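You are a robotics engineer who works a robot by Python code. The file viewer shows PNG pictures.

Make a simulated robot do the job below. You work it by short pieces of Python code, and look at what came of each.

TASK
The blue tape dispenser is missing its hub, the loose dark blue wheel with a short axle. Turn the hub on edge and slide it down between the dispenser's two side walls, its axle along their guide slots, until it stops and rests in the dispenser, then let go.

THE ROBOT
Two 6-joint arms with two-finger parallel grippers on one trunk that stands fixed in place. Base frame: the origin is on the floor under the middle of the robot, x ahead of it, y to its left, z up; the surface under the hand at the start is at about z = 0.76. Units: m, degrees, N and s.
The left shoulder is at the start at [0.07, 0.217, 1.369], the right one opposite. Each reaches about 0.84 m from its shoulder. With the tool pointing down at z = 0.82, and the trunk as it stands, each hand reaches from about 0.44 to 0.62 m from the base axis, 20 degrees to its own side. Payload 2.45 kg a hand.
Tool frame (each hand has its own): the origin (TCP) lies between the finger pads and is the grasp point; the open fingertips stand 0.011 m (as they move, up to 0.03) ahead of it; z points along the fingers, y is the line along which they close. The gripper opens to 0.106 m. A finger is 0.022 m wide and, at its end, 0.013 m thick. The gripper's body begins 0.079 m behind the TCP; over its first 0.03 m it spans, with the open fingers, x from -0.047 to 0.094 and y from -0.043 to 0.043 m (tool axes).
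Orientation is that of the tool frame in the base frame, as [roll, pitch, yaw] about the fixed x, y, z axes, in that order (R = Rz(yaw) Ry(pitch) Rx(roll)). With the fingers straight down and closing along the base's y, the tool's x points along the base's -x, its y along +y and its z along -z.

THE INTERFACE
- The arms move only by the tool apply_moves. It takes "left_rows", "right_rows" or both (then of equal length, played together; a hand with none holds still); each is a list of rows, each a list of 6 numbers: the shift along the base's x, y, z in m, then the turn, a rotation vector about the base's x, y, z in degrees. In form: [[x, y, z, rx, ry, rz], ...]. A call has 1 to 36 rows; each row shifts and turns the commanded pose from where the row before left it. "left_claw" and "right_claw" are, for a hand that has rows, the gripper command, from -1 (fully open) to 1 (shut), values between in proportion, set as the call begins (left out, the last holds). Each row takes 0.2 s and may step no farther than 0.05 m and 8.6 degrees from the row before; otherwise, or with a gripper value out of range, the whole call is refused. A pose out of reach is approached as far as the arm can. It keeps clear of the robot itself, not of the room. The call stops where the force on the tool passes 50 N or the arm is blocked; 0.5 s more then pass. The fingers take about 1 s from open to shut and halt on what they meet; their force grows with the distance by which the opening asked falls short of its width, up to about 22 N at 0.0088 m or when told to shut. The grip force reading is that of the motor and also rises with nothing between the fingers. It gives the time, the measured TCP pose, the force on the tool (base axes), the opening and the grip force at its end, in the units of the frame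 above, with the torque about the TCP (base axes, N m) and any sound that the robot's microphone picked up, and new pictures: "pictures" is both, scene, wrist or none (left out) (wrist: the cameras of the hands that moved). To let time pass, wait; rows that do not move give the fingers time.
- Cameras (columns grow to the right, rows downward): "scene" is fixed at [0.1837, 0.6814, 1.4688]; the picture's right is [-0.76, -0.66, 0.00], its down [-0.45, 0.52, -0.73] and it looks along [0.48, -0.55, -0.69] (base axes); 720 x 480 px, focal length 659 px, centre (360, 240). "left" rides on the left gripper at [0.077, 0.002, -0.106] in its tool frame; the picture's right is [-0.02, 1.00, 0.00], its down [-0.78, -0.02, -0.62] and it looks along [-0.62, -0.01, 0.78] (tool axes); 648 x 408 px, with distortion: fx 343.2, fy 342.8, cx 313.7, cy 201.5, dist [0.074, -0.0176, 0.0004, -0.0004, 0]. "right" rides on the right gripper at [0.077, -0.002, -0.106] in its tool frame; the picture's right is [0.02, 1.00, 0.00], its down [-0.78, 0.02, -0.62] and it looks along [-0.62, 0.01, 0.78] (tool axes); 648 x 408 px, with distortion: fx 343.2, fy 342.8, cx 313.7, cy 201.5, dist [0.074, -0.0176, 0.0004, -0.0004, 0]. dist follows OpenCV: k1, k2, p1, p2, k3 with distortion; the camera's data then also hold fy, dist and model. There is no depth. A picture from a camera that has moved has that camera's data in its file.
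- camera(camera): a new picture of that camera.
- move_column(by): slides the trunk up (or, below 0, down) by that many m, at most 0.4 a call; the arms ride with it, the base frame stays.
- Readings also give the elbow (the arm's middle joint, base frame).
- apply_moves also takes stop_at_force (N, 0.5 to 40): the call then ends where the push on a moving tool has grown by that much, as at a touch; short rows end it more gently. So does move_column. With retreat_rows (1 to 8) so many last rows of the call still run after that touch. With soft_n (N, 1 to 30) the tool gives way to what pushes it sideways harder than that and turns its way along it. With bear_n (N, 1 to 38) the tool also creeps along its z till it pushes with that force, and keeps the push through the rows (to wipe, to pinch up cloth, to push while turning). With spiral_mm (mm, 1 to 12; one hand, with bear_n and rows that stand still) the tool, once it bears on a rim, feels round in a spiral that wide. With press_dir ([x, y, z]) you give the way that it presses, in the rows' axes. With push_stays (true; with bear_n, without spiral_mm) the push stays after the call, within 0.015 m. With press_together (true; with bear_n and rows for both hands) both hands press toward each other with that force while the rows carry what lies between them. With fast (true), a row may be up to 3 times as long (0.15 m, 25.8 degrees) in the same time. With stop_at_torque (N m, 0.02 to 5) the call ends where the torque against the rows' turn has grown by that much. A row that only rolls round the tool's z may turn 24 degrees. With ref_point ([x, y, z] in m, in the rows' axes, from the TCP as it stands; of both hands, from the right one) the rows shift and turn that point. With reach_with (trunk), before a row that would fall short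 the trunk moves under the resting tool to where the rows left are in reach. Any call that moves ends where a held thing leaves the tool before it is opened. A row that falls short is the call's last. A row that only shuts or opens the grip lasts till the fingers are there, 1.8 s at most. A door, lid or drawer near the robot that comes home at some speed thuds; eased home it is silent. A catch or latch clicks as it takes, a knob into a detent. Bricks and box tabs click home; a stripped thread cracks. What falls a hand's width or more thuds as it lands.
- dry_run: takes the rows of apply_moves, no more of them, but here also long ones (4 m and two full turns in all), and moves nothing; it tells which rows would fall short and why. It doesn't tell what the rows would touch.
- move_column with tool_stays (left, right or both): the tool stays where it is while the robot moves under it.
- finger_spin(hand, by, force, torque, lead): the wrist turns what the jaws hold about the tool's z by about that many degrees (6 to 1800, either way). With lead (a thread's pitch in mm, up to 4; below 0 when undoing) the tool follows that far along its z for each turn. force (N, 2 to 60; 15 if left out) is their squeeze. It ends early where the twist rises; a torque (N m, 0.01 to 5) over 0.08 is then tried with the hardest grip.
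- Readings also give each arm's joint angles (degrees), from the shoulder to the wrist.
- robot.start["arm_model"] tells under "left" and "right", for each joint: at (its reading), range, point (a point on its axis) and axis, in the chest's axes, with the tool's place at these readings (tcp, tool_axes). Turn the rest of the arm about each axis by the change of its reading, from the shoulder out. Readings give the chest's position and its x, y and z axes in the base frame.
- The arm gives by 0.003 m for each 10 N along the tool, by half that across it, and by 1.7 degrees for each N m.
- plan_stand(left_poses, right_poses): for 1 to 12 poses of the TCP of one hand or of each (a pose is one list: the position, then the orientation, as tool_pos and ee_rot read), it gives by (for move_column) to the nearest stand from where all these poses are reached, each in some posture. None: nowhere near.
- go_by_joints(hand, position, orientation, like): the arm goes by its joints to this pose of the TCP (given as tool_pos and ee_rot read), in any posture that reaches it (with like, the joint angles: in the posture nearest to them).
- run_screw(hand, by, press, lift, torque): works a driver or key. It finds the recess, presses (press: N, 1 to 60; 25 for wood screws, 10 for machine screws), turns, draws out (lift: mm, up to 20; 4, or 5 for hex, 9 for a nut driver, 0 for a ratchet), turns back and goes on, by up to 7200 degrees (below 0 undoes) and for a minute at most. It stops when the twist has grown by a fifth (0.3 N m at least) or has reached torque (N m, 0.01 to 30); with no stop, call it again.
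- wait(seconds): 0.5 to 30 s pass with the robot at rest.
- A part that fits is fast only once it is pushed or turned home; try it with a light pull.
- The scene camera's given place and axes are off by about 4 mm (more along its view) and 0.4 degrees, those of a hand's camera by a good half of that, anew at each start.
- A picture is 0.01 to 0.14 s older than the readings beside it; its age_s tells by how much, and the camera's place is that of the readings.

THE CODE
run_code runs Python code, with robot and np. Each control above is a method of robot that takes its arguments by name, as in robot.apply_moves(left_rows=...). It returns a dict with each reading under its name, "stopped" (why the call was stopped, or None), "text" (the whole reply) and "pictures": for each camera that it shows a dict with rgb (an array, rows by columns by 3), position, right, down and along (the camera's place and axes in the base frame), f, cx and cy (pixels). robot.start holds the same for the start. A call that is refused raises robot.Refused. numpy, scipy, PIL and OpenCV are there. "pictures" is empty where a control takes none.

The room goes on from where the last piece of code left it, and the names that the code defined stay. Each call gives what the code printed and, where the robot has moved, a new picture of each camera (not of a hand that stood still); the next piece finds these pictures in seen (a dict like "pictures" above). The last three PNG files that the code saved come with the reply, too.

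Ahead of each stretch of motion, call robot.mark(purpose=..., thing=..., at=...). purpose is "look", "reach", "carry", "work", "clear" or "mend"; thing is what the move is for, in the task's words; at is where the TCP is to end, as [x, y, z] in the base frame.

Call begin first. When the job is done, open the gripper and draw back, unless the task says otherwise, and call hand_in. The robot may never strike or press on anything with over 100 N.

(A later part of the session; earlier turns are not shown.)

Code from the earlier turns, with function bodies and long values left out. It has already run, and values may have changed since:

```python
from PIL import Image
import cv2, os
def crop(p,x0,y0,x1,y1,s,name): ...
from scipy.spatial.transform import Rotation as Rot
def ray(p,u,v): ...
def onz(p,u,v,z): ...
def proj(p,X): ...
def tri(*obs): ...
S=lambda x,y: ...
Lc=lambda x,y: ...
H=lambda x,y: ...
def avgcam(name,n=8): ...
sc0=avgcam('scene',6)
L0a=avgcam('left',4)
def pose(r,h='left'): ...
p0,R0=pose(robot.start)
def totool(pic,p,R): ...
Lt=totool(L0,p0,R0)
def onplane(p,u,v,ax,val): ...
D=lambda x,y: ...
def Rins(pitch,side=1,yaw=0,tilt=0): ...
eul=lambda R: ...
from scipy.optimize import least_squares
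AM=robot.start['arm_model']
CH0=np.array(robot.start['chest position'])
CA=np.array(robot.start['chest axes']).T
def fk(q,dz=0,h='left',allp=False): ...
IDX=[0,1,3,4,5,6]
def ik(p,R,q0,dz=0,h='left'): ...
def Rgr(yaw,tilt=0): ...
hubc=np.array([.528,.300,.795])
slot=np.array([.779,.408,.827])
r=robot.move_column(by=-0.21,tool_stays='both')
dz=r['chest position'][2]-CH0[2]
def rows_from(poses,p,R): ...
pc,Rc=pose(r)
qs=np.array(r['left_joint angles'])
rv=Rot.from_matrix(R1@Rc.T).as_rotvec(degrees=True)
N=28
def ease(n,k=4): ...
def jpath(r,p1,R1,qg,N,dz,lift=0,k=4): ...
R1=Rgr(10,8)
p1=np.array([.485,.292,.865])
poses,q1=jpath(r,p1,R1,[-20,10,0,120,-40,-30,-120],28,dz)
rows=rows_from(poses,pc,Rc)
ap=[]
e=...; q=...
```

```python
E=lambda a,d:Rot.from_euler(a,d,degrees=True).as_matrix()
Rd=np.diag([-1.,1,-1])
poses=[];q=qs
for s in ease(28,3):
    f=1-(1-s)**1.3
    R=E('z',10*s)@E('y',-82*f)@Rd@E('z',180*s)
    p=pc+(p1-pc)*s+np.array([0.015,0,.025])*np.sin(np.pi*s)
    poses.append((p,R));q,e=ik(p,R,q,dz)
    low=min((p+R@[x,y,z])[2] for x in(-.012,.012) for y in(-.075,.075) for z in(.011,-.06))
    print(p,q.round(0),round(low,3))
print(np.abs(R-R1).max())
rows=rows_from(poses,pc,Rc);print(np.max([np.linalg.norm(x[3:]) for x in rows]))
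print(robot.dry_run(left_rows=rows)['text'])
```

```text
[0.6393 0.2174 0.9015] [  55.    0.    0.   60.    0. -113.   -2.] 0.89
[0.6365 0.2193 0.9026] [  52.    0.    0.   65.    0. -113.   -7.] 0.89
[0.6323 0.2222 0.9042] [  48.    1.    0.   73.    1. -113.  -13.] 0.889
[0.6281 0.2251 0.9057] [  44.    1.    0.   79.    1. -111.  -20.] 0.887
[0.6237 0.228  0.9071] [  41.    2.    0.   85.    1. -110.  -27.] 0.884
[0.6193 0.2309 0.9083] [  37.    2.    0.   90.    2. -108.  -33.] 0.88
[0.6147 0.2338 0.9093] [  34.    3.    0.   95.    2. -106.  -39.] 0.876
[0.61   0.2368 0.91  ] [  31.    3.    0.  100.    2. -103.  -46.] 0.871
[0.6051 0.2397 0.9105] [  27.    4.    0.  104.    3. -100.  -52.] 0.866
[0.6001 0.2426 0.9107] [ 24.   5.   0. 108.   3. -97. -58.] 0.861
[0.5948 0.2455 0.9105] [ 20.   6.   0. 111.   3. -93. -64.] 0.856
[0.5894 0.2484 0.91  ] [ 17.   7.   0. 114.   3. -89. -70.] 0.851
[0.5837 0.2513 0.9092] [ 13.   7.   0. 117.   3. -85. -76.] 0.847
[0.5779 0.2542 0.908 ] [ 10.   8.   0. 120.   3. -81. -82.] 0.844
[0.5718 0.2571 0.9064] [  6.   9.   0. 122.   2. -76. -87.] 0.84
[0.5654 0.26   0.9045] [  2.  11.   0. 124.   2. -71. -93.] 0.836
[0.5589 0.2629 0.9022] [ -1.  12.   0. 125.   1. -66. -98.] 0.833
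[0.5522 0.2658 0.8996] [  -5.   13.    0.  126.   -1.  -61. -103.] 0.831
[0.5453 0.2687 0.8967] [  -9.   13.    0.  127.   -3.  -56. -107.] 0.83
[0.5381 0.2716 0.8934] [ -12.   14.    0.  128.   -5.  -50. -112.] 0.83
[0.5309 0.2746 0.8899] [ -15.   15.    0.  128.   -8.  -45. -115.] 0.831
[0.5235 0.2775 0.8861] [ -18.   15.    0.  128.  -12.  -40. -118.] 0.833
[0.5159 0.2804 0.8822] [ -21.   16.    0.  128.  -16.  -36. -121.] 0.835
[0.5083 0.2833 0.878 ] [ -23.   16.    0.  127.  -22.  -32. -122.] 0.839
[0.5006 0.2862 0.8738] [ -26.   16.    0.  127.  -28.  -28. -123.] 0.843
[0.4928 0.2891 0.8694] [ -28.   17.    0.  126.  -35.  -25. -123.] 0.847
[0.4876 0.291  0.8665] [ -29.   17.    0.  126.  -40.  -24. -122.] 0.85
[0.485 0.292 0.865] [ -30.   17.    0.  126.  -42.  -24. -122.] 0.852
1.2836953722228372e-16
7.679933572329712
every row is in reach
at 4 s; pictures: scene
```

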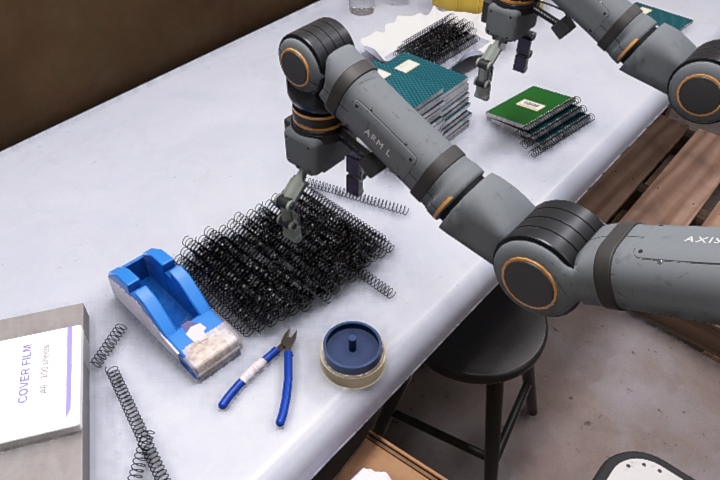

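```python
poses=[]
for s in ease(28,3):
    f=1-(1-s)**1.3
    poses.append((pc+(p1-pc)*s+np.array([0.015,0,.04])*np.sin(np.pi*s),E('z',10*s)@E('y',-82*f)@Rd@E('z',180*s)))
rows=rows_from(poses,pc,Rc)
d=robot.dry_run(left_rows=rows)['text'];print(d)
VIEWS={'start':(L0a,p0,R0)}
if 'every row' in d:
    robot.mark(purpose='reach',thing='hub',at=[0.516,0.298,0.797])
    r=robot.apply_moves(left_rows=rows);print(r['text'])
    cmd=(p1.copy(),R1.copy())
    V1=avgcam('left',4);VIEWS['v1']=(V1,*pose(r));sc1=avgcam('scene',3)
    crop(V1,0,0,648,408,2,'v1.png')
```

```text
every row is in reach
clock: 10.7
left_tool_pos: [0.4849, 0.2933, 0.8677]
left_ee_rot: [-179.7, -81.8, 9.5]
left_force: [-0.3, -0.1, -0.5]
left_wrist_torque: [-0.02, -0.01, -0.02]
left_opening: 0.1061
left_finger_force: 0.1
left_joint angles: [-30.9, 18.3, 0.0, 126.9, -43.1, -24.1, -120.6]
left_elbow: [-0.0489, 0.3104, 0.9007]
right_tool_pos: [0.641, -0.2163, 0.9005]
right_ee_rot: [180.0, -0.2, 180.0]
right_force: [0.2, 0.2, 0.3]
right_wrist_torque: [-0.02, 0.05, 0.0]
right_opening: 0.106
right_finger_force: 0.1
right_joint angles: [55.5, 0.0, 0.0, 58.7, 0.0, -114.3, 0.1]
right_elbow: [0.3318, -0.2167, 1.0119]
left joints allow a turn about the tool's z of: [50.0, -290.0]
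trunk travel left (down, up): [-0.631, 0.309]
chest position: [0.0034, 0.0002, 1.1587]
chest axes: [[1.0, 0.0, -0.0026], [0.0, 1.0, -0.0004], [0.0026, 0.0004, 1.0]]
at 11 s; pictures: scene, left, v1.png
```

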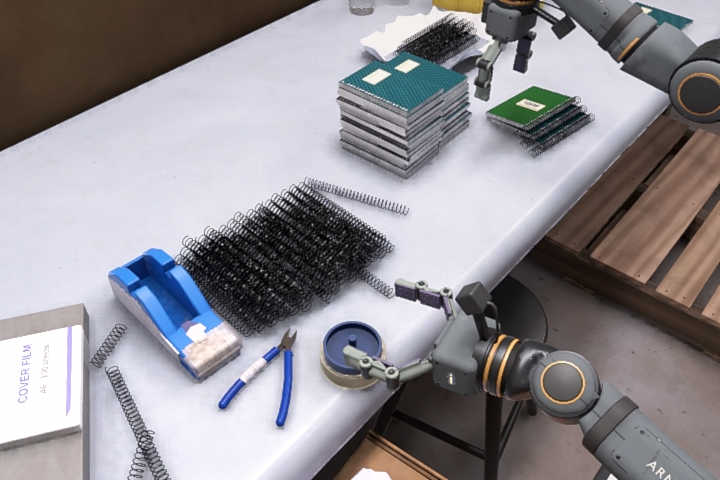

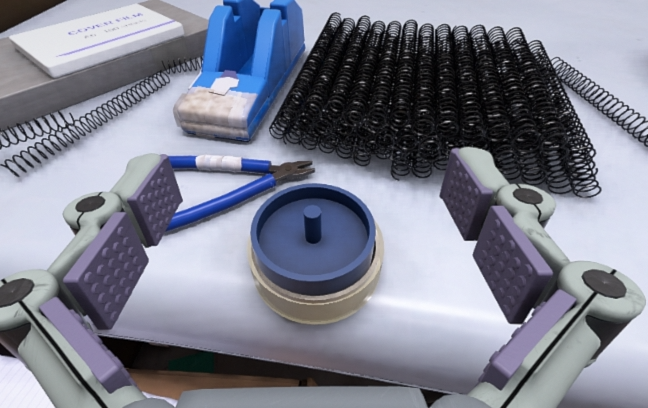

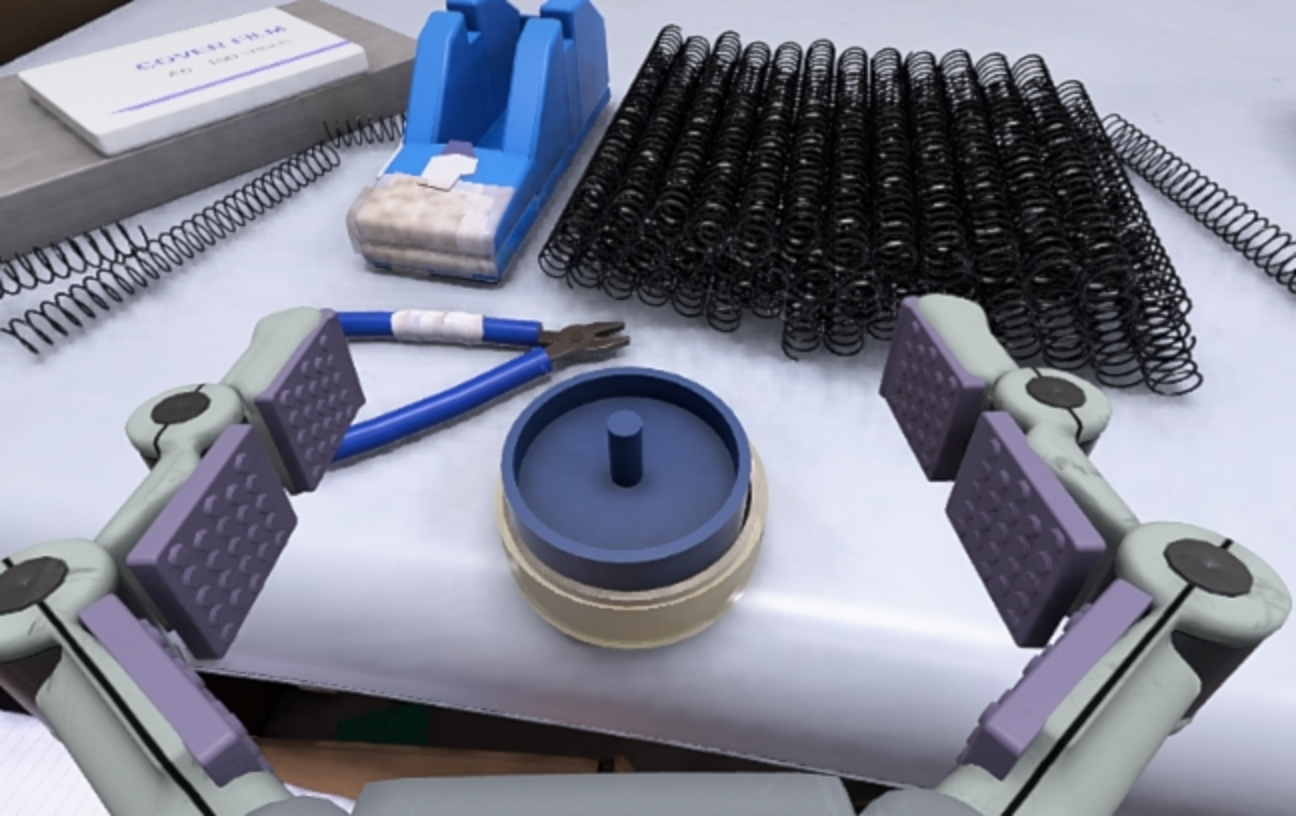

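```python
crop(V1,235,170,395,335,6,'a.png')
crop(V1,165,0,320,150,7,'b.png')
crop(sc1,310,265,530,410,5,'c.png')
print({k:v for k,v in V1.items() if k!='rgb'})
print({k:v for k,v in totool(V1,*pose(r)).items() if k!='rgb'})
print({k:v for k,v in Lt.items() if k!='rgb'})
```

```text
{'position': array([0.3918, 0.2757, 0.9557]), 'right': array([ 0.1667, -0.9858, -0.0196]), 'down': array([-0.7173, -0.1077, -0.6884]), 'along': array([ 0.6765,  0.1288, -0.7251]), 'f': 343.2, 'cx': 313.7, 'cy': 201.5, 'fy': 342.8, 'dist': array([ 0.074 , -0.0176,  0.0004, -0.0004,  0.    ]), 'model': 'radial', 'age_s': 0.026}
{'position': array([ 0.0736,  0.0014, -0.1063]), 'right': array([-0.0192,  0.9998, -0.0007]), 'down': array([-0.7848, -0.0154, -0.6196]), 'along': array([-0.6195, -0.0113,  0.7849]), 'f': 343.2, 'cx': 313.7, 'cy': 201.5, 'fy': 342.8, 'dist': array([ 0.074 , -0.0176,  0.0004, -0.0004,  0.    ]), 'model': 'radial', 'age_s': 0.026}
{'position': array([ 0.0773,  0.0009, -0.106 ]), 'right': array([-0.0204,  0.9998, -0.0048]), 'down': array([-0.7834, -0.0189, -0.6211]), 'along': array([-0.6211, -0.0088,  0.7836]), 'f': 343.2, 'cx': 313.7, 'cy': 201.5, 'fy': 342.8, 'dist': array([ 0.074 , -0.0176,  0.0004, -0.0004,  0.    ]), 'model': 'radial', 'age_s': 0.029}
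at 11 s; pictures: a.png, b.png, c.png
```

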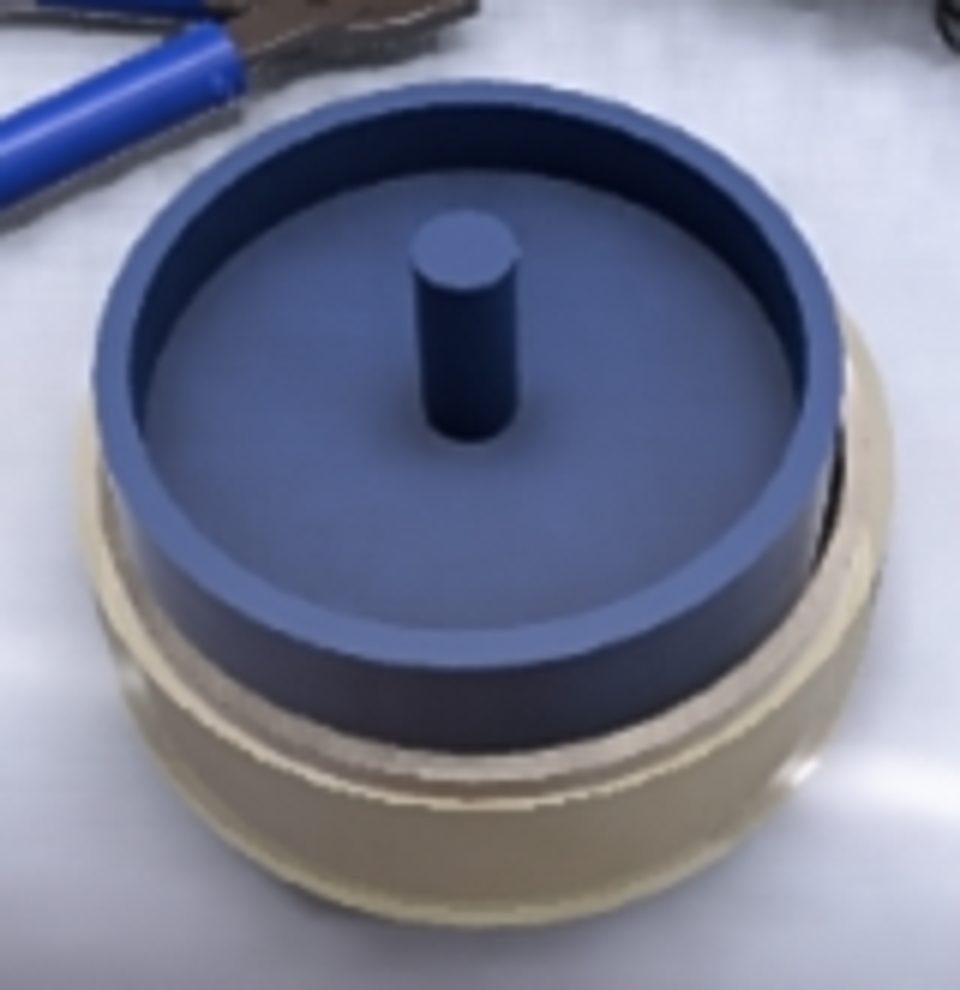

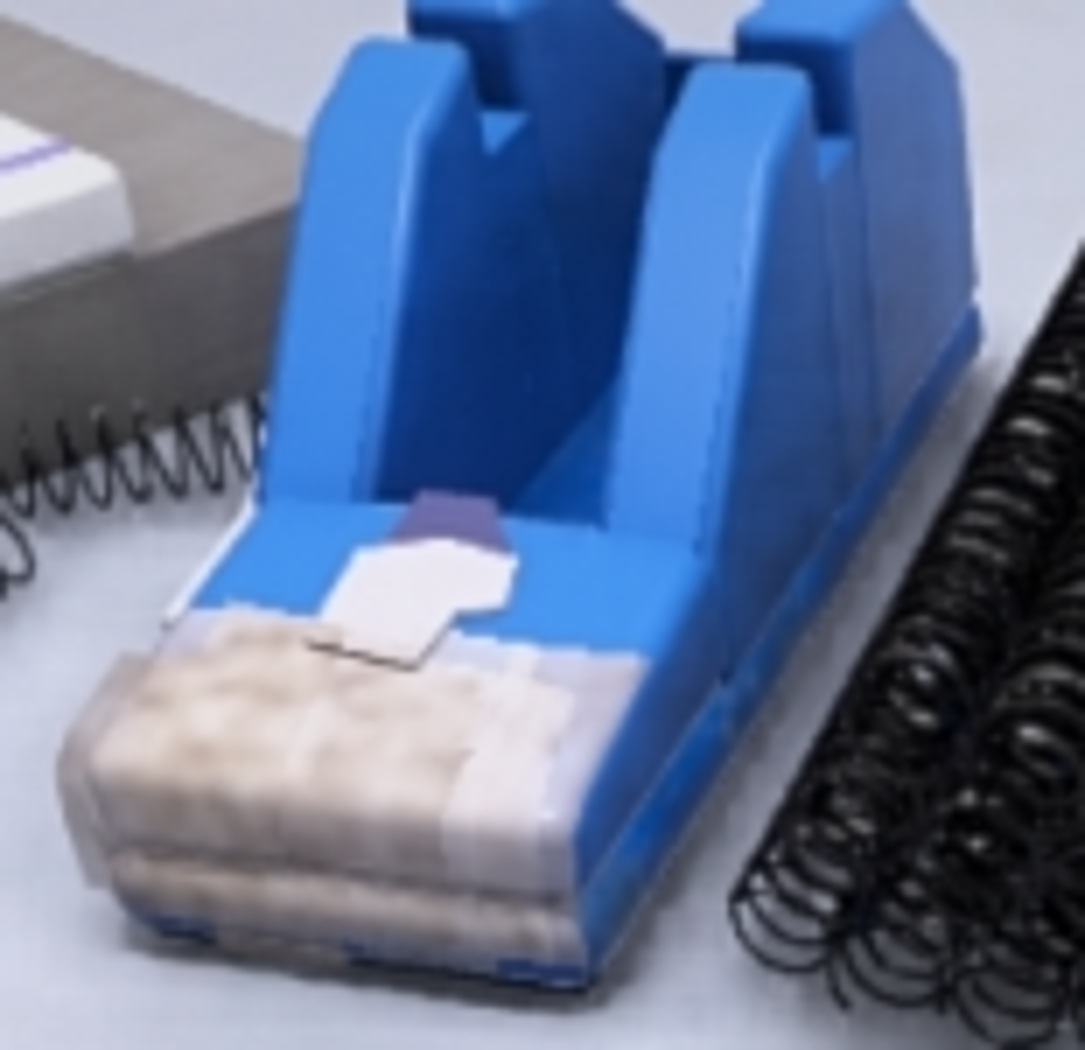

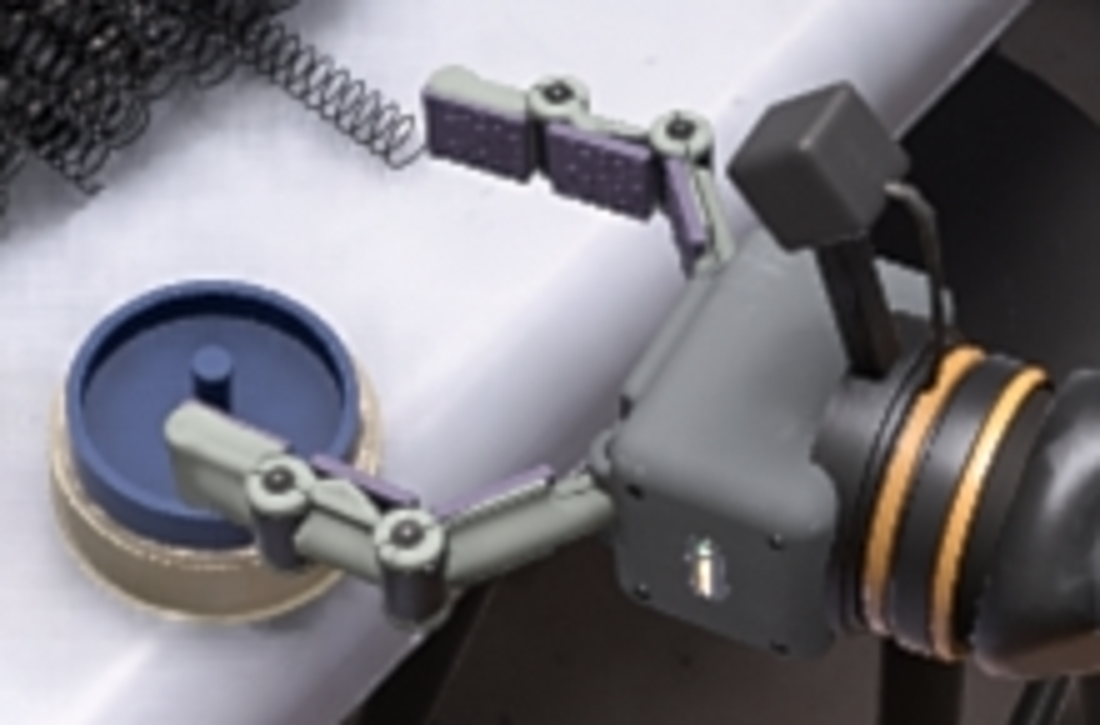

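```python
from scipy.ndimage import map_coordinates, gaussian_filter1d
def edgepts(pic,X,X2,w=2.5,thr=6):
    a=proj(pic,X);b=proj(pic,X2);t=b-a;t/=np.linalg.norm(t,axis=1)[:,None];n=np.c_[-t[:,1],t[:,0]]
    im=pic['rgb'].astype(float);ss=np.arange(-w-1,w+1.01,.1);out=[];ok=[]
    for ai,ni,ti in zip(a,n,t):
        g=0
        for c in range(3):
            v=np.mean([map_coordinates(im[...,c],[(ai[1]+ss*ni[1]+k*ti[1]),(ai[0]+ss*ni[0]+k*ti[0])],order=1) for k in(-.7,0,.7)],0)
            g=g+gaussian_filter1d(v,5,order=1,mode='nearest')**2
        g=np.sqrt(g)*10;i=10+np.argmax(g[10:-10]);out.append(ai+ss[i]*ni);ok.append(g[i]>thr and 10<i<len(ss)-11)
    return np.array(out),n,np.array(ok)
def circ(c,rad,z,a0,a1,n=30,da=0):
    a=np.radians(np.linspace(a0,a1,n)+da);return np.c_[c[0]+rad*np.cos(a),c[1]+rad*np.sin(a),np.full(n,z)]
def overlay(pic,curves,box,s,name,dots=None):
    x0,y0,x1,y1=box;im=np.array(Image.fromarray(pic['rgb']).crop(box).resize(((x1-x0)*s,(y1-y0)*s),Image.BICUBIC))
    for X in curves:
        u=(proj(pic,X)+.5-[x0,y0])*s-.5
        cv2.polylines(im,[(u*16).round().astype(np.int32)],False,(255,40,40),1,cv2.LINE_AA,4)
    if dots is not None:
        for u in (dots+.5-[x0,y0])*s:cv2.circle(im,(int(u[0]),int(u[1])),2,(0,255,0),-1)
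    Image.fromarray(im).save(name)
A=lambda x,y:(V1,235+x/6-.5,170+y/6-.5)
print('axle top',tri(A(465,248),(sc0,352,336.8)))
B=lambda x,y:(V1,165+x/7-.5,y/7-.5)
print('slot L front floor inner',tri(B(487,156),(L0a,420+710/4-.5,120+543/4-.5)))
print('paper',tri(B(517,556),(L0a,420+680/4-.5,120+138/4-.5)),tri(B(517,556),S(665,557)))
print('Rrti',tri(B(738,30),D(625,255)),'Rrto',tri(B(857,38),D(735,197)))
C=lambda x,y:(sc1,310+x/5-.5,265+y/5-.5)
pv,Rv=pose(r)
for n,a,b in[('kR1',(1056,392),(557,92)),('kR2',(1207,565),(680,127)),('kL1',(181,407),(280,480)),('kL2',(22,583),(406,534))]:
    X,e=tri((V1,a[0]/2-.5,a[1]/2-.5),C(*b));print(n,Rv.T@(X-pv),e)
for uv in[(100,335),(300,366),(450,392)]:print('edge',[onz(V1,*uv,z)[:2] for z in(.76,.745,.73)])
crop(V1,420,135,580,335,5,'a.png');crop(V1,45,140,205,340,5,'b.png')
```

```text
axle top (array([0.526 , 0.3   , 0.8106]), [np.float64(0.004898656314419439), np.float64(0.004898656314419275)])
slot L front floor inner (array([0.7708, 0.4297, 0.818 ]), [np.float64(0.0006490533143629478), np.float64(0.000649053314362839)])
paper (array([0.6962, 0.4056, 0.7933]), [np.float64(0.0003933705483717488), np.float64(0.00039337054837182336)]) (array([0.6998, 0.4037, 0.7951]), [np.float64(0.004199614560028111), np.float64(0.0041996145600282945)])
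Rrti (array([0.7893, 0.3901, 0.8334]), [np.float64(0.0036813420542245374), np.float64(0.00368134205422443)]) Rrto (array([0.7891, 0.3722, 0.8323]), [np.float64(0.002746235065304468), np.float64(0.002746235065304468)])
kR1 [-0.0009  0.0779 -0.0078] [np.float64(0.003262562456719884), np.float64(0.0032625624567198443)]
kR2 [-0.0193  0.0964 -0.0314] [np.float64(0.0030016390989766615), np.float64(0.003001639098976655)]
kL1 [ 0.0114 -0.0658 -0.0198] [np.float64(0.004524311627044258), np.float64(0.00452431162704428)]
kL2 [ 0.0122 -0.0663 -0.0523] [np.float64(0.004406740826235567), np.float64(0.004406740826235605)]
edge [array([0.4534, 0.4129]), array([0.4581, 0.4234]), array([0.4628, 0.434 ])]
edge [array([0.4536, 0.2974]), array([0.4583, 0.2991]), array([0.4631, 0.3008])]
edge [array([0.4545, 0.2208]), array([0.4593, 0.2166]), array([0.4641, 0.2124])]
at 11 s; pictures: a.png, b.png
```

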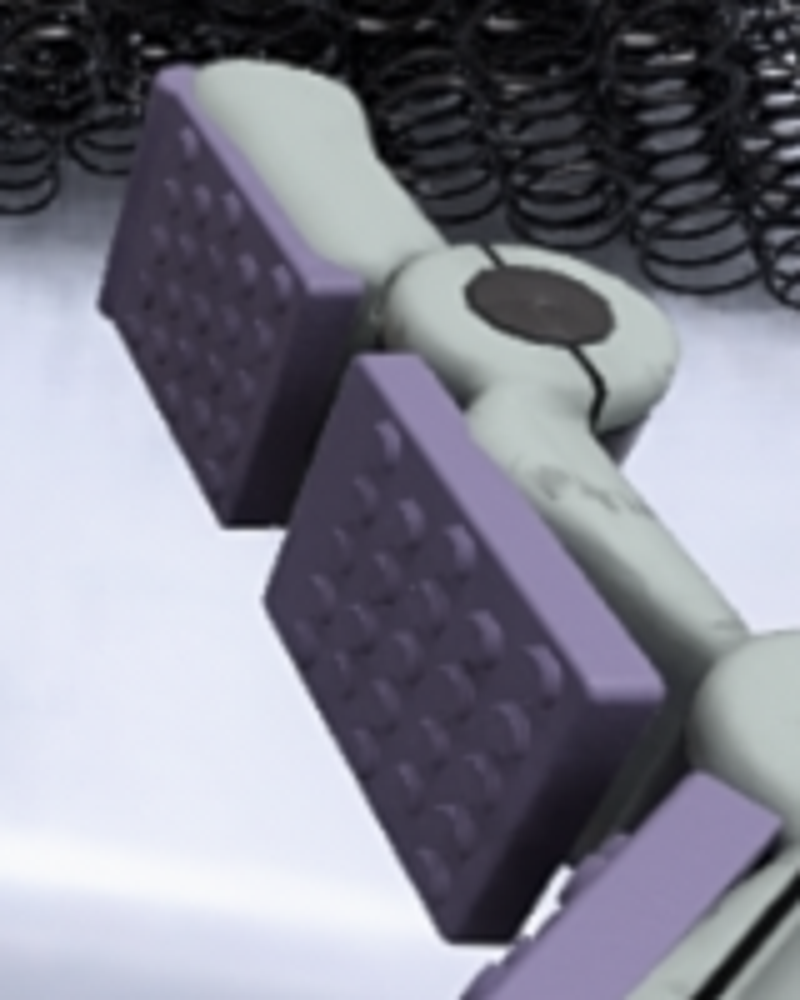

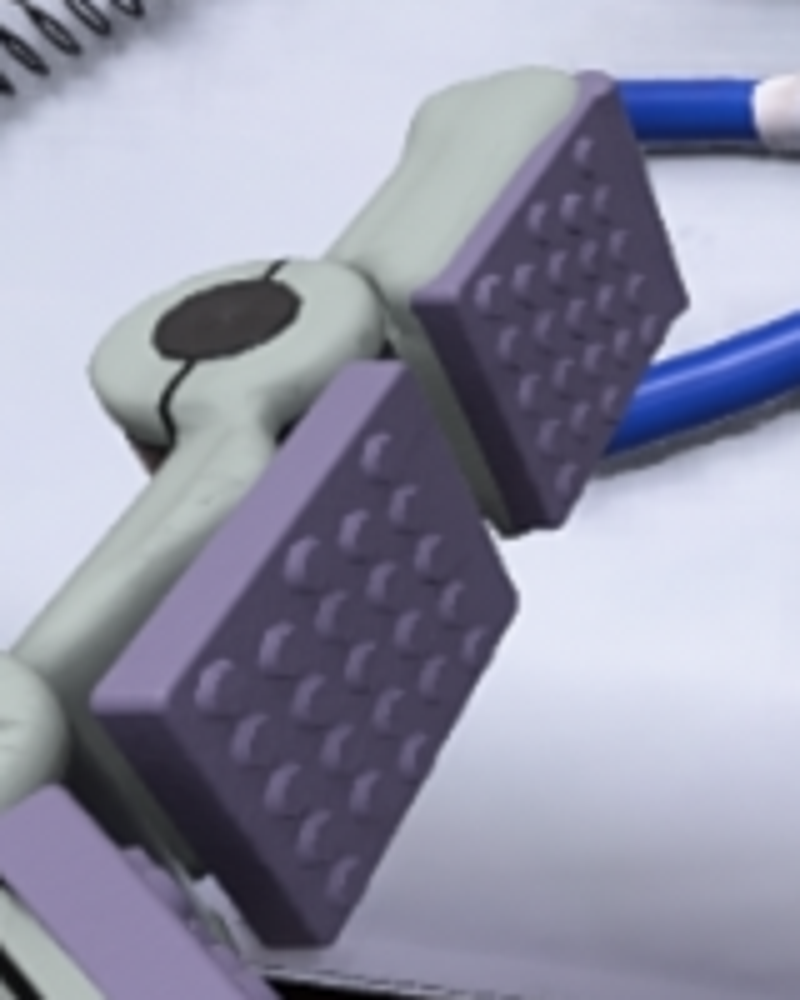

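```python
Rp=np.array([(160,68),(96,308),(307,287),(224,528),(358,354),(263,598),(593,697),(446,943)])/5+[420,135]-.5
Lp=np.array([(608,73),(691,305),(452,303),(558,528),(407,362),(521,600),(163,708),(330,946)])/5+[45,140]-.5
def pert(pic,d):
    # d: shift (m) and turn (rad) in the camera's own axes
    M=np.c_[pic['right'],pic['down'],pic['along']];q=dict(pic);q['position']=pic['position']+M@d[:3]
    M2=M@Rot.from_rotvec(d[3:6]).as_matrix();q['right'],q['down'],q['along']=M2.T;return q
Ln=dict(Lt);Ln['position']=np.array([.077,.002,-.106])
Mn=Rot.from_matrix(np.c_[[-.0198,.9998,-.003],[-.784,-.0172,-.6204],[-.6204,-.010,.7842]]).as_matrix();Ln['right'],Ln['down'],Ln['along']=Mn.T
def padpts(g,s):
    y1,y2,w1,w2,z1,z2,z3,z4=g
    return np.array([[w1,s*y1,z1],[-w1,s*y1,z1],[w1,s*y1,z2],[-w1,s*y1,z2],[w2,s*y2,z3],[-w2,s*y2,z3],[w2,s*y2,z4],[-w2,s*y2,z4]])
def f(x):
    c=pert(Ln,x[:6]);g=x[6:]
    return np.r_[(proj(c,padpts(g,1))-Rp).ravel()/.5,(proj(c,padpts(g,-1))-Lp).ravel()/.5,x[:3]/.002,x[3:6]/np.radians(.25),(g[0]-.0533)/.0004,(g[4]-.0105)/.001]
s=least_squares(f,np.r_[np.zeros(6),.053,.053,.011,.011,.011,-.02,-.025,-.05],x_scale=.001)
print(s.x[:3]*1000,np.degrees(s.x[3:6]),s.x[6:]*1000,np.abs(s.fun).max())
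CT=pert(Ln,s.x[:6]);dcam=s.x[:6].copy();print({k:v for k,v in CT.items() if k in('position','right','down','along')})
for xx in(.011,.0125,.014):
    print(onplane(CT,420+540/5-.5,135+305/5-.5,0,xx),onplane(CT,45+228/5-.5,140+320/5-.5,0,xx))
print(onplane(CT,313,387,2,-.079))
```

```text
[ 1.1338 -0.3249  2.2497] [ 0.3877 -0.1092  0.0723] [ 53.5306  54.3281  10.6558  10.3205  10.0093 -17.329  -23.3717 -49.0934] 3.4061631790100932
{'position': array([ 0.0758,  0.0031, -0.104 ]), 'right': array([-0.0219,  0.9998, -0.0022]), 'down': array([-0.7882, -0.0186, -0.6151]), 'along': array([-0.615 , -0.0118,  0.7884])}
[ 0.011   0.066  -0.0199] [ 0.011  -0.066  -0.0198]
[ 0.0125  0.0646 -0.0219] [ 0.0125 -0.0644 -0.0218]
[ 0.014   0.0631 -0.0238] [ 0.014  -0.0628 -0.0237]
[ 0.0199  0.0018 -0.079 ]
at 11 s; pictures: none, as the robot has not moved
```

```python
V1c=pert(V1,dcam);L0c=pert(L0a,dcam)
def hubcurves(x,mid,da=0,roll=True,span=60):
    cx,cy,zt,Ro,Ri,dw,th,ra,ha,rx,ry,Rr,zb=x;c=(cx,cy)
    cs=[circ(c,Ro,zt,0,355,60,da),circ(c,Ri,zt,mid+100,mid+260,30,da),circ(c,Ri,zt-dw,mid+125,mid+235,24,da),circ(c,Ro,zt-th,mid-45,mid+40,24,da),circ(c,ra,zt+ha,mid-70,mid+70,10,da),circ(c,ra,zt-dw,mid-70,mid+70,10,da)]
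    if roll:cs+=[circ((rx,ry),Rr,zb,mid-40,mid+40,20,da),circ((rx,ry),Rr,zt-th,mid+80,mid+110,8,da),circ((rx,ry),Rr,zt-th,mid-92,mid-75,8,da)]
    return cs
def fitedges(pic,cf,x0,free,prior=None,ws=(3,2,1.5),thr=5):
    x=np.array(x0,float)
    for w in ws:
        X=np.vstack(cf(x,0));X2=np.vstack(cf(x,.5));e,n,ok=edgepts(pic,X,X2,w,thr)
        def f(y):
            z=x.copy();z[free]=y;res=((proj(pic,np.vstack(cf(z,0)))-e)*n).sum(1)[ok]/.3
            return res if prior is None else np.r_[res,prior(z)]
        s=least_squares(f,x[free],x_scale=.001,loss='soft_l1');x[free]=s.x
    return x,e[ok],np.median(np.abs(s.fun))*.3
zt=.797
a=onz(V1c,250.5,232,zt);b=onz(V1c,375,232,zt);c1=onz(V1c,313,182.5,zt);c2=onz(V1c,313,280.7,zt);c=(c1+c2)/2;print(c,np.linalg.norm(c1-c2))
x0=[c[0],c[1],zt,np.linalg.norm(c1-c2)/2,np.linalg.norm(c1-c2)/2-.004,.009,.017,.005,.011,c[0],c[1]-.002,.0435,.755]
for i,uv in((5,(313,198)),(6,(313,295)),(8,(312,217.7)),(12,(313,324))):
    k={5:2,6:3,8:4,12:6}[i]
    def g(t):
        x=list(x0);x[i]=t[0];u=proj(V1c,hubcurves(x,190)[k]);return [(u[:,1].min() if i==5 else u[:,1].max())-uv[1]]
    x0[i]=least_squares(g,[x0[i]]).x[0]
xh,e,m=fitedges(V1c,lambda x,da:hubcurves(x,190,da),x0,[0,1,3,4,5,6,7,8,9,10,11,12],ws=(2,1.5,1.2))
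print(xh*1000,m);overlay(V1c,hubcurves(xh,190),(235,170,395,335),6,'a.png',e)
xs=xh.copy();cc=onz(sc0,352,344.3,zt);xs[9:11]+=cc[:2]-xs[:2];xs[:2]=cc[:2]
xs,e,m=fitedges(sc0,lambda x,da:hubcurves(x,132,da),xs,[0,1,3,4,5,6,7,8,9,10,11,12],ws=(1.5,1.2,1))
print(xs*1000,m);overlay(sc0,hubcurves(xs,132),(300,300,410,410),8,'b.png',e)
```

```text
[0.523  0.3007 0.797 ] 0.07481700577786936
[522.6124 300.9657 797.      37.046   33.4657  10.6144  15.2046   4.9076  12.8656 523.7126 299.9478  42.5125 756.5018] 0.10699053613093255
[531.0758 296.9294 797.      37.4866  33.7375   9.8882  14.0333   4.7404  12.7358 530.9363 297.9471  41.3531 756.7657] 0.09009449706442169
at 11 s; pictures: a.png, b.png
```

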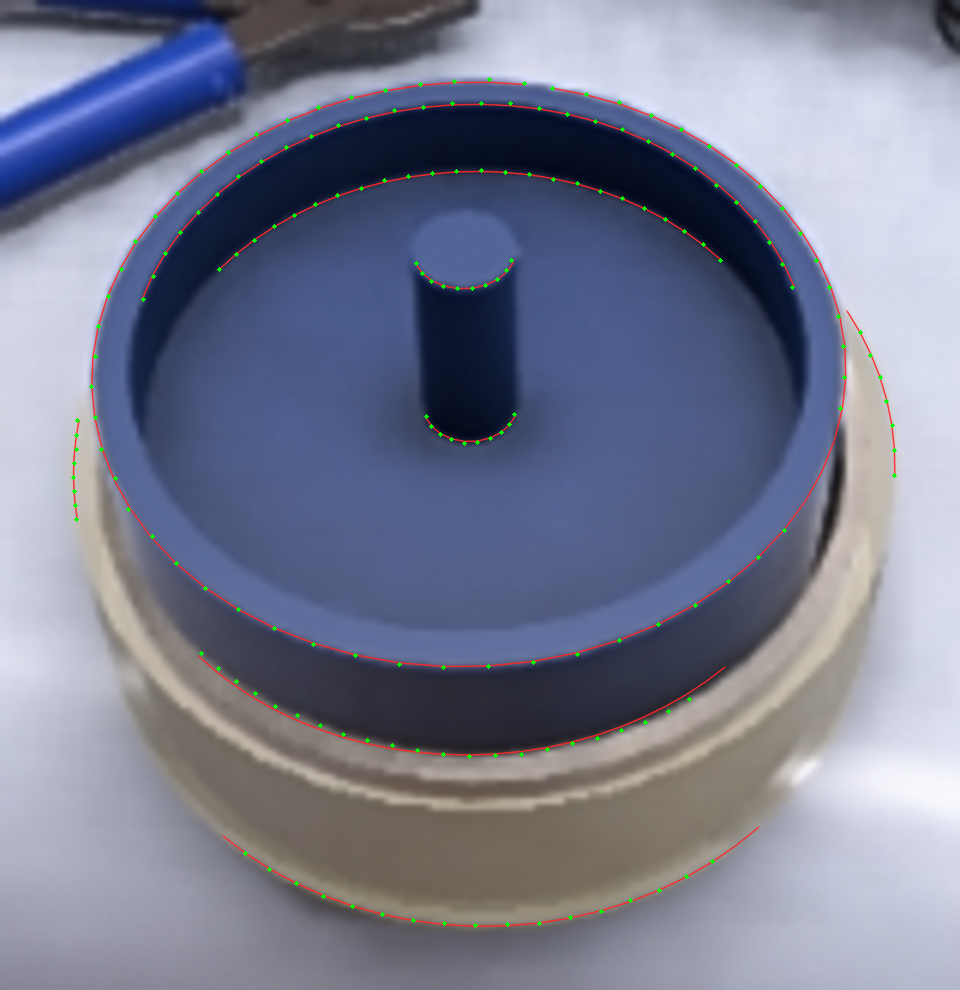

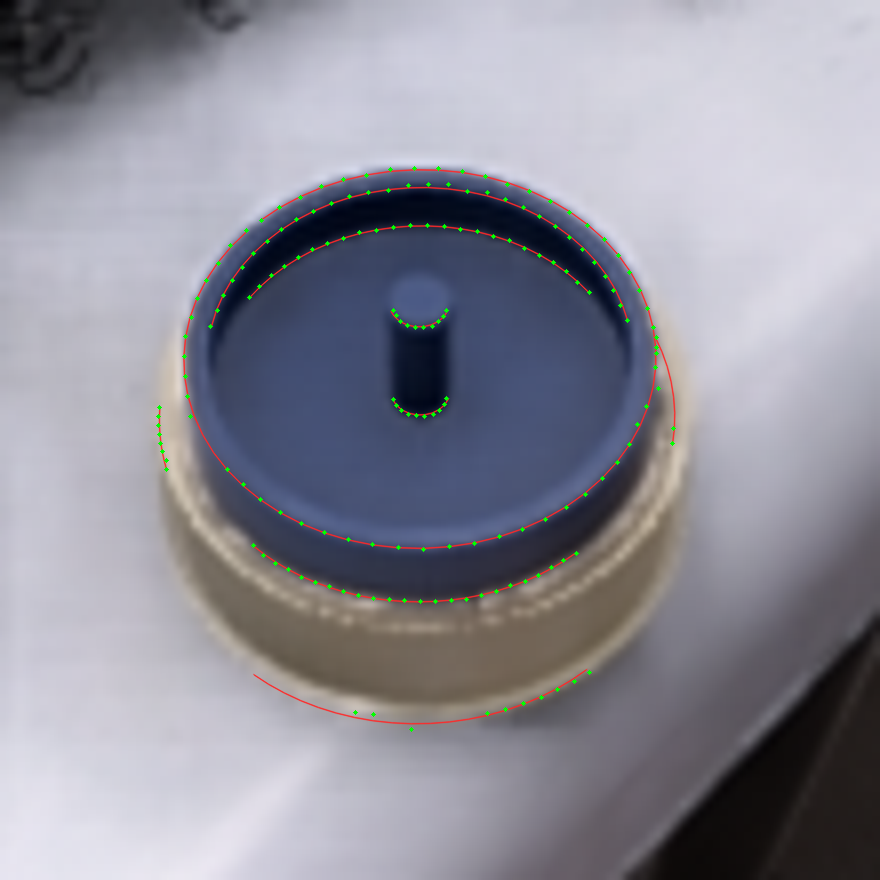

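```python
F=lambda x,y:(L0c,420+x/4-.5,120+y/4-.5)
B=lambda x,y:(V1c,165+x/7-.5,y/7-.5)
print('L floor in front',tri(B(487,156),F(710,543)))
print('L root in',tri(B(372,502),F(800,207)))
print('R root in',tri(B(607,527),F(597,200)))
print('purple',tri(B(418,490),F(760,212)),tri(B(497,497),F(688,211)))
X,_=tri(B(487,156),F(710,543))
for uv in[(528,113),(822,181),(850,140)]:print(onz(*B(*uv),X[2]))
crop(L0a,535,150,648,285,8,'a.png')
crop(V1,195,0,310,90,9,'b.png')
crop(sc0,150,295,225,350,12,'c.png')
```

```text
L floor in front (array([0.7651, 0.4249, 0.8213]), [np.float64(0.000911561026692215), np.float64(0.0009115610266918788)])
L root in (array([0.7082, 0.4289, 0.7955]), [np.float64(0.0003923493373604156), np.float64(0.0003923493373603214)])
R root in (array([0.7049, 0.3935, 0.7963]), [np.float64(0.00010623527411438875), np.float64(0.00010623527411463842)])
purple (array([0.7076, 0.4211, 0.7978]), [np.float64(0.0007106166399389298), np.float64(0.0007106166399388839)]) (array([0.707 , 0.4092, 0.7979]), [np.float64(0.0007470731464361681), np.float64(0.0007470731464362131)])
[0.7851 0.4257 0.8213]
[0.764  0.3739 0.8213]
[0.7805 0.3734 0.8213]
at 11 s; pictures: a.png, b.png, c.png
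```

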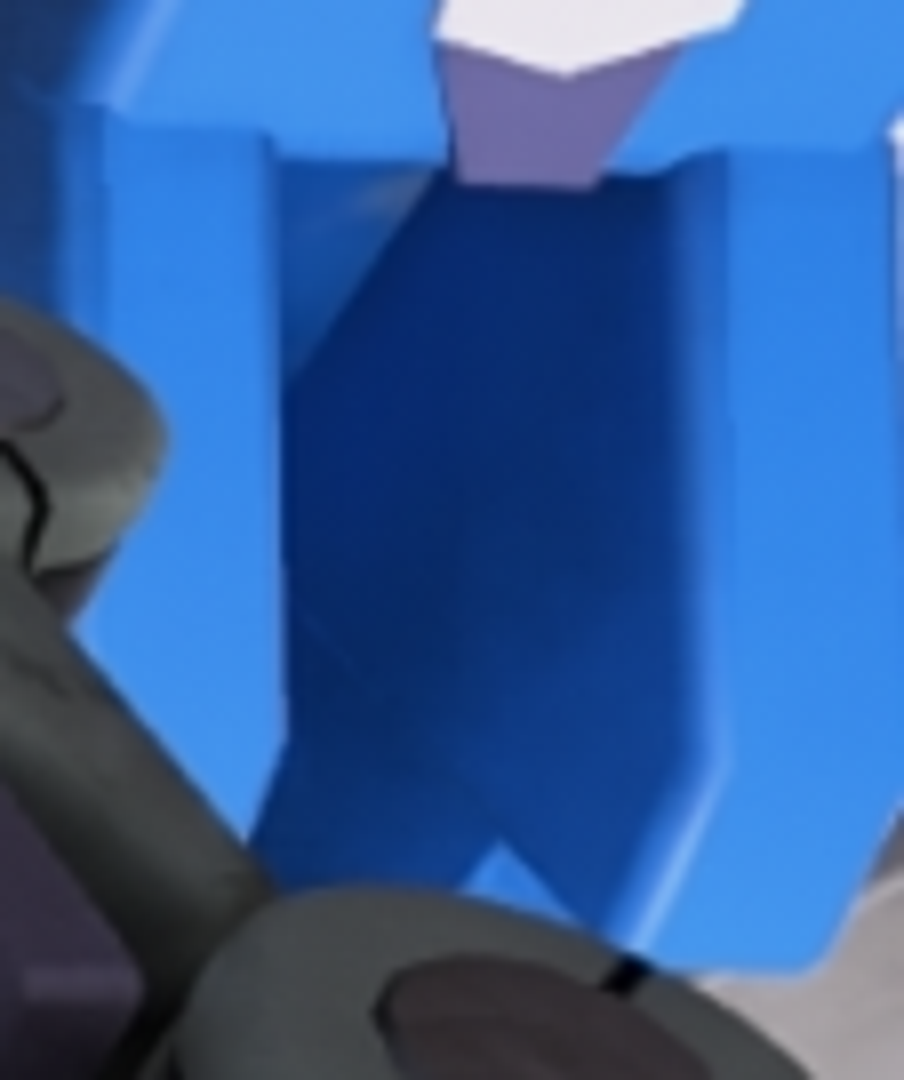

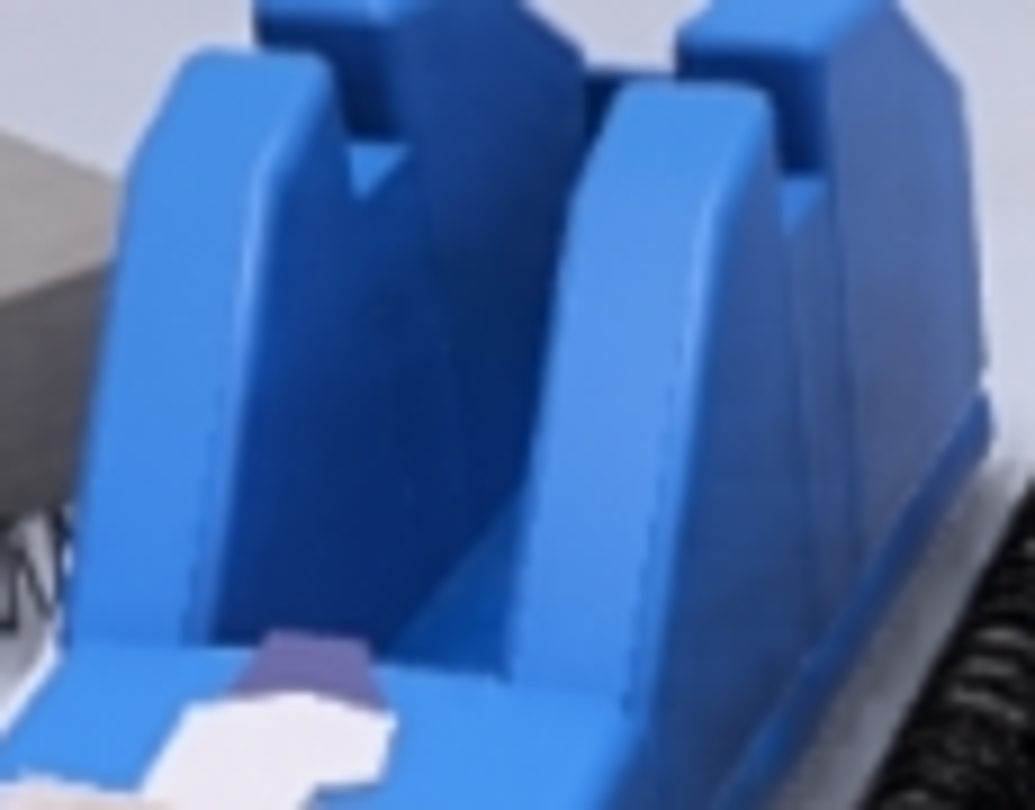

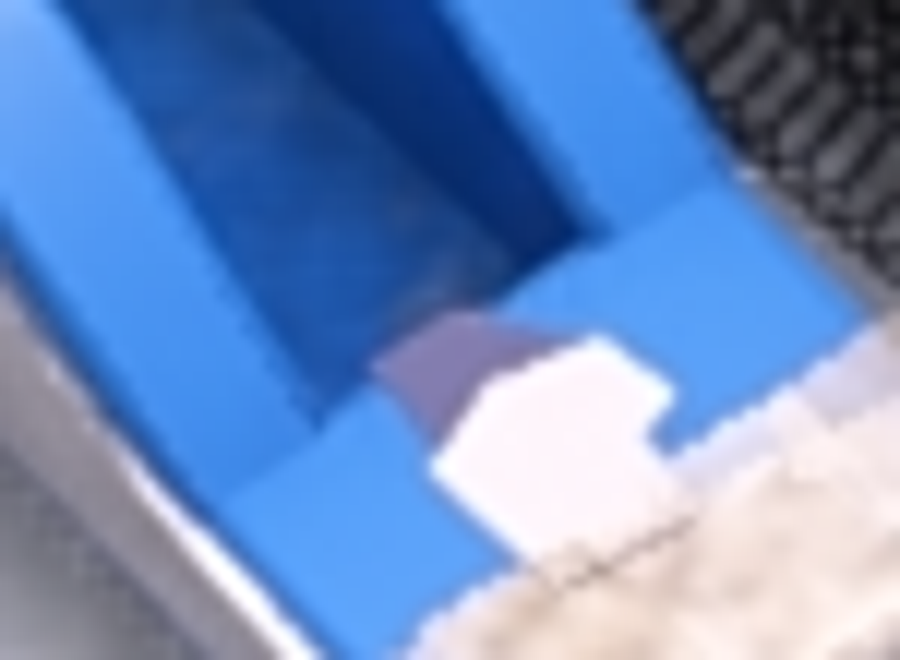

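```python
def camtool(pic):
    c=pert(pic,dcam);M=np.c_[c['right'],c['down'],c['along']];Mt=np.c_[CT['right'],CT['down'],CT['along']]
    R=Rot.from_matrix(M@Mt.T).as_matrix();return c['position']-R@CT['position'],R
def lin(pa,Ra,pb,Rb,n,k=3):
    rv=Rot.from_matrix(Rb@Ra.T).as_rotvec()
    return [(pa+(pb-pa)*s,Rot.from_rotvec(rv*s).as_matrix()@Ra) for s in ease(n,k)]
def short(r):
    print({k:r[k] for k in r if k in('stopped','clock') or (k.startswith('left_') and 'elbow' not in k)})
    for l in r['text'].split('\n'):
        if not l.startswith(('left','right','chest','trunk','clock')):print(l)
claw=lambda w:1-w/.053
pt,Rt=camtool(V1);print(pt,Rt)
Rg=Rgr(10,0);pg=np.array([xh[0],xh[1],0.7975])-Rg[:,2]*.012
rows=rows_from(lin(pt,Rt,pg,Rg,10),pt,Rt)
d=robot.dry_run(left_rows=rows)['text'];print(d)
if 'every row' in d:
    robot.mark(purpose='reach',thing='hub',at=list(map(float,pg)))
    r=robot.apply_moves(left_rows=rows,left_claw=claw(.096));short(r)
    V2=avgcam('left',4);VIEWS['v2']=(V2,*pose(r));sc2=avgcam('scene',3);print(camtool(V2),pg)
    crop(V2,0,0,648,408,2,'v1.png');crop(sc2,290,280,490,450,5,'c.png')
```

```text
[0.4841 0.2939 0.8645] [[ 0.1394  0.1724  0.9751]
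 [ 0.024  -0.985   0.1707]
 [ 0.9899 -0.0004 -0.1415]]
every row is in reach
{'stopped': None, 'clock': 13.3, 'left_tool_pos': [0.51, 0.2973, 0.7997], 'left_ee_rot': [-173.5, -89.7, 3.7], 'left_force': [0.8, 0.2, 0.8], 'left_wrist_torque': [-0.04, 0.0, -0.02], 'left_opening': 0.096, 'left_finger_force': 0.1, 'left_joint angles': [-23.5, 10.1, 0.0, 105.1, -114.1, -15.3, -55.5]}
(array([0.5107, 0.2993, 0.7969]), array([[ 0.0045,  0.1768,  0.9842],
       [-0.0015, -0.9842,  0.1768],
       [ 1.    , -0.0023, -0.0042]])) [0.5108 0.2989 0.7975]
at 13 s; pictures: scene, left, v1.png, c.png
```

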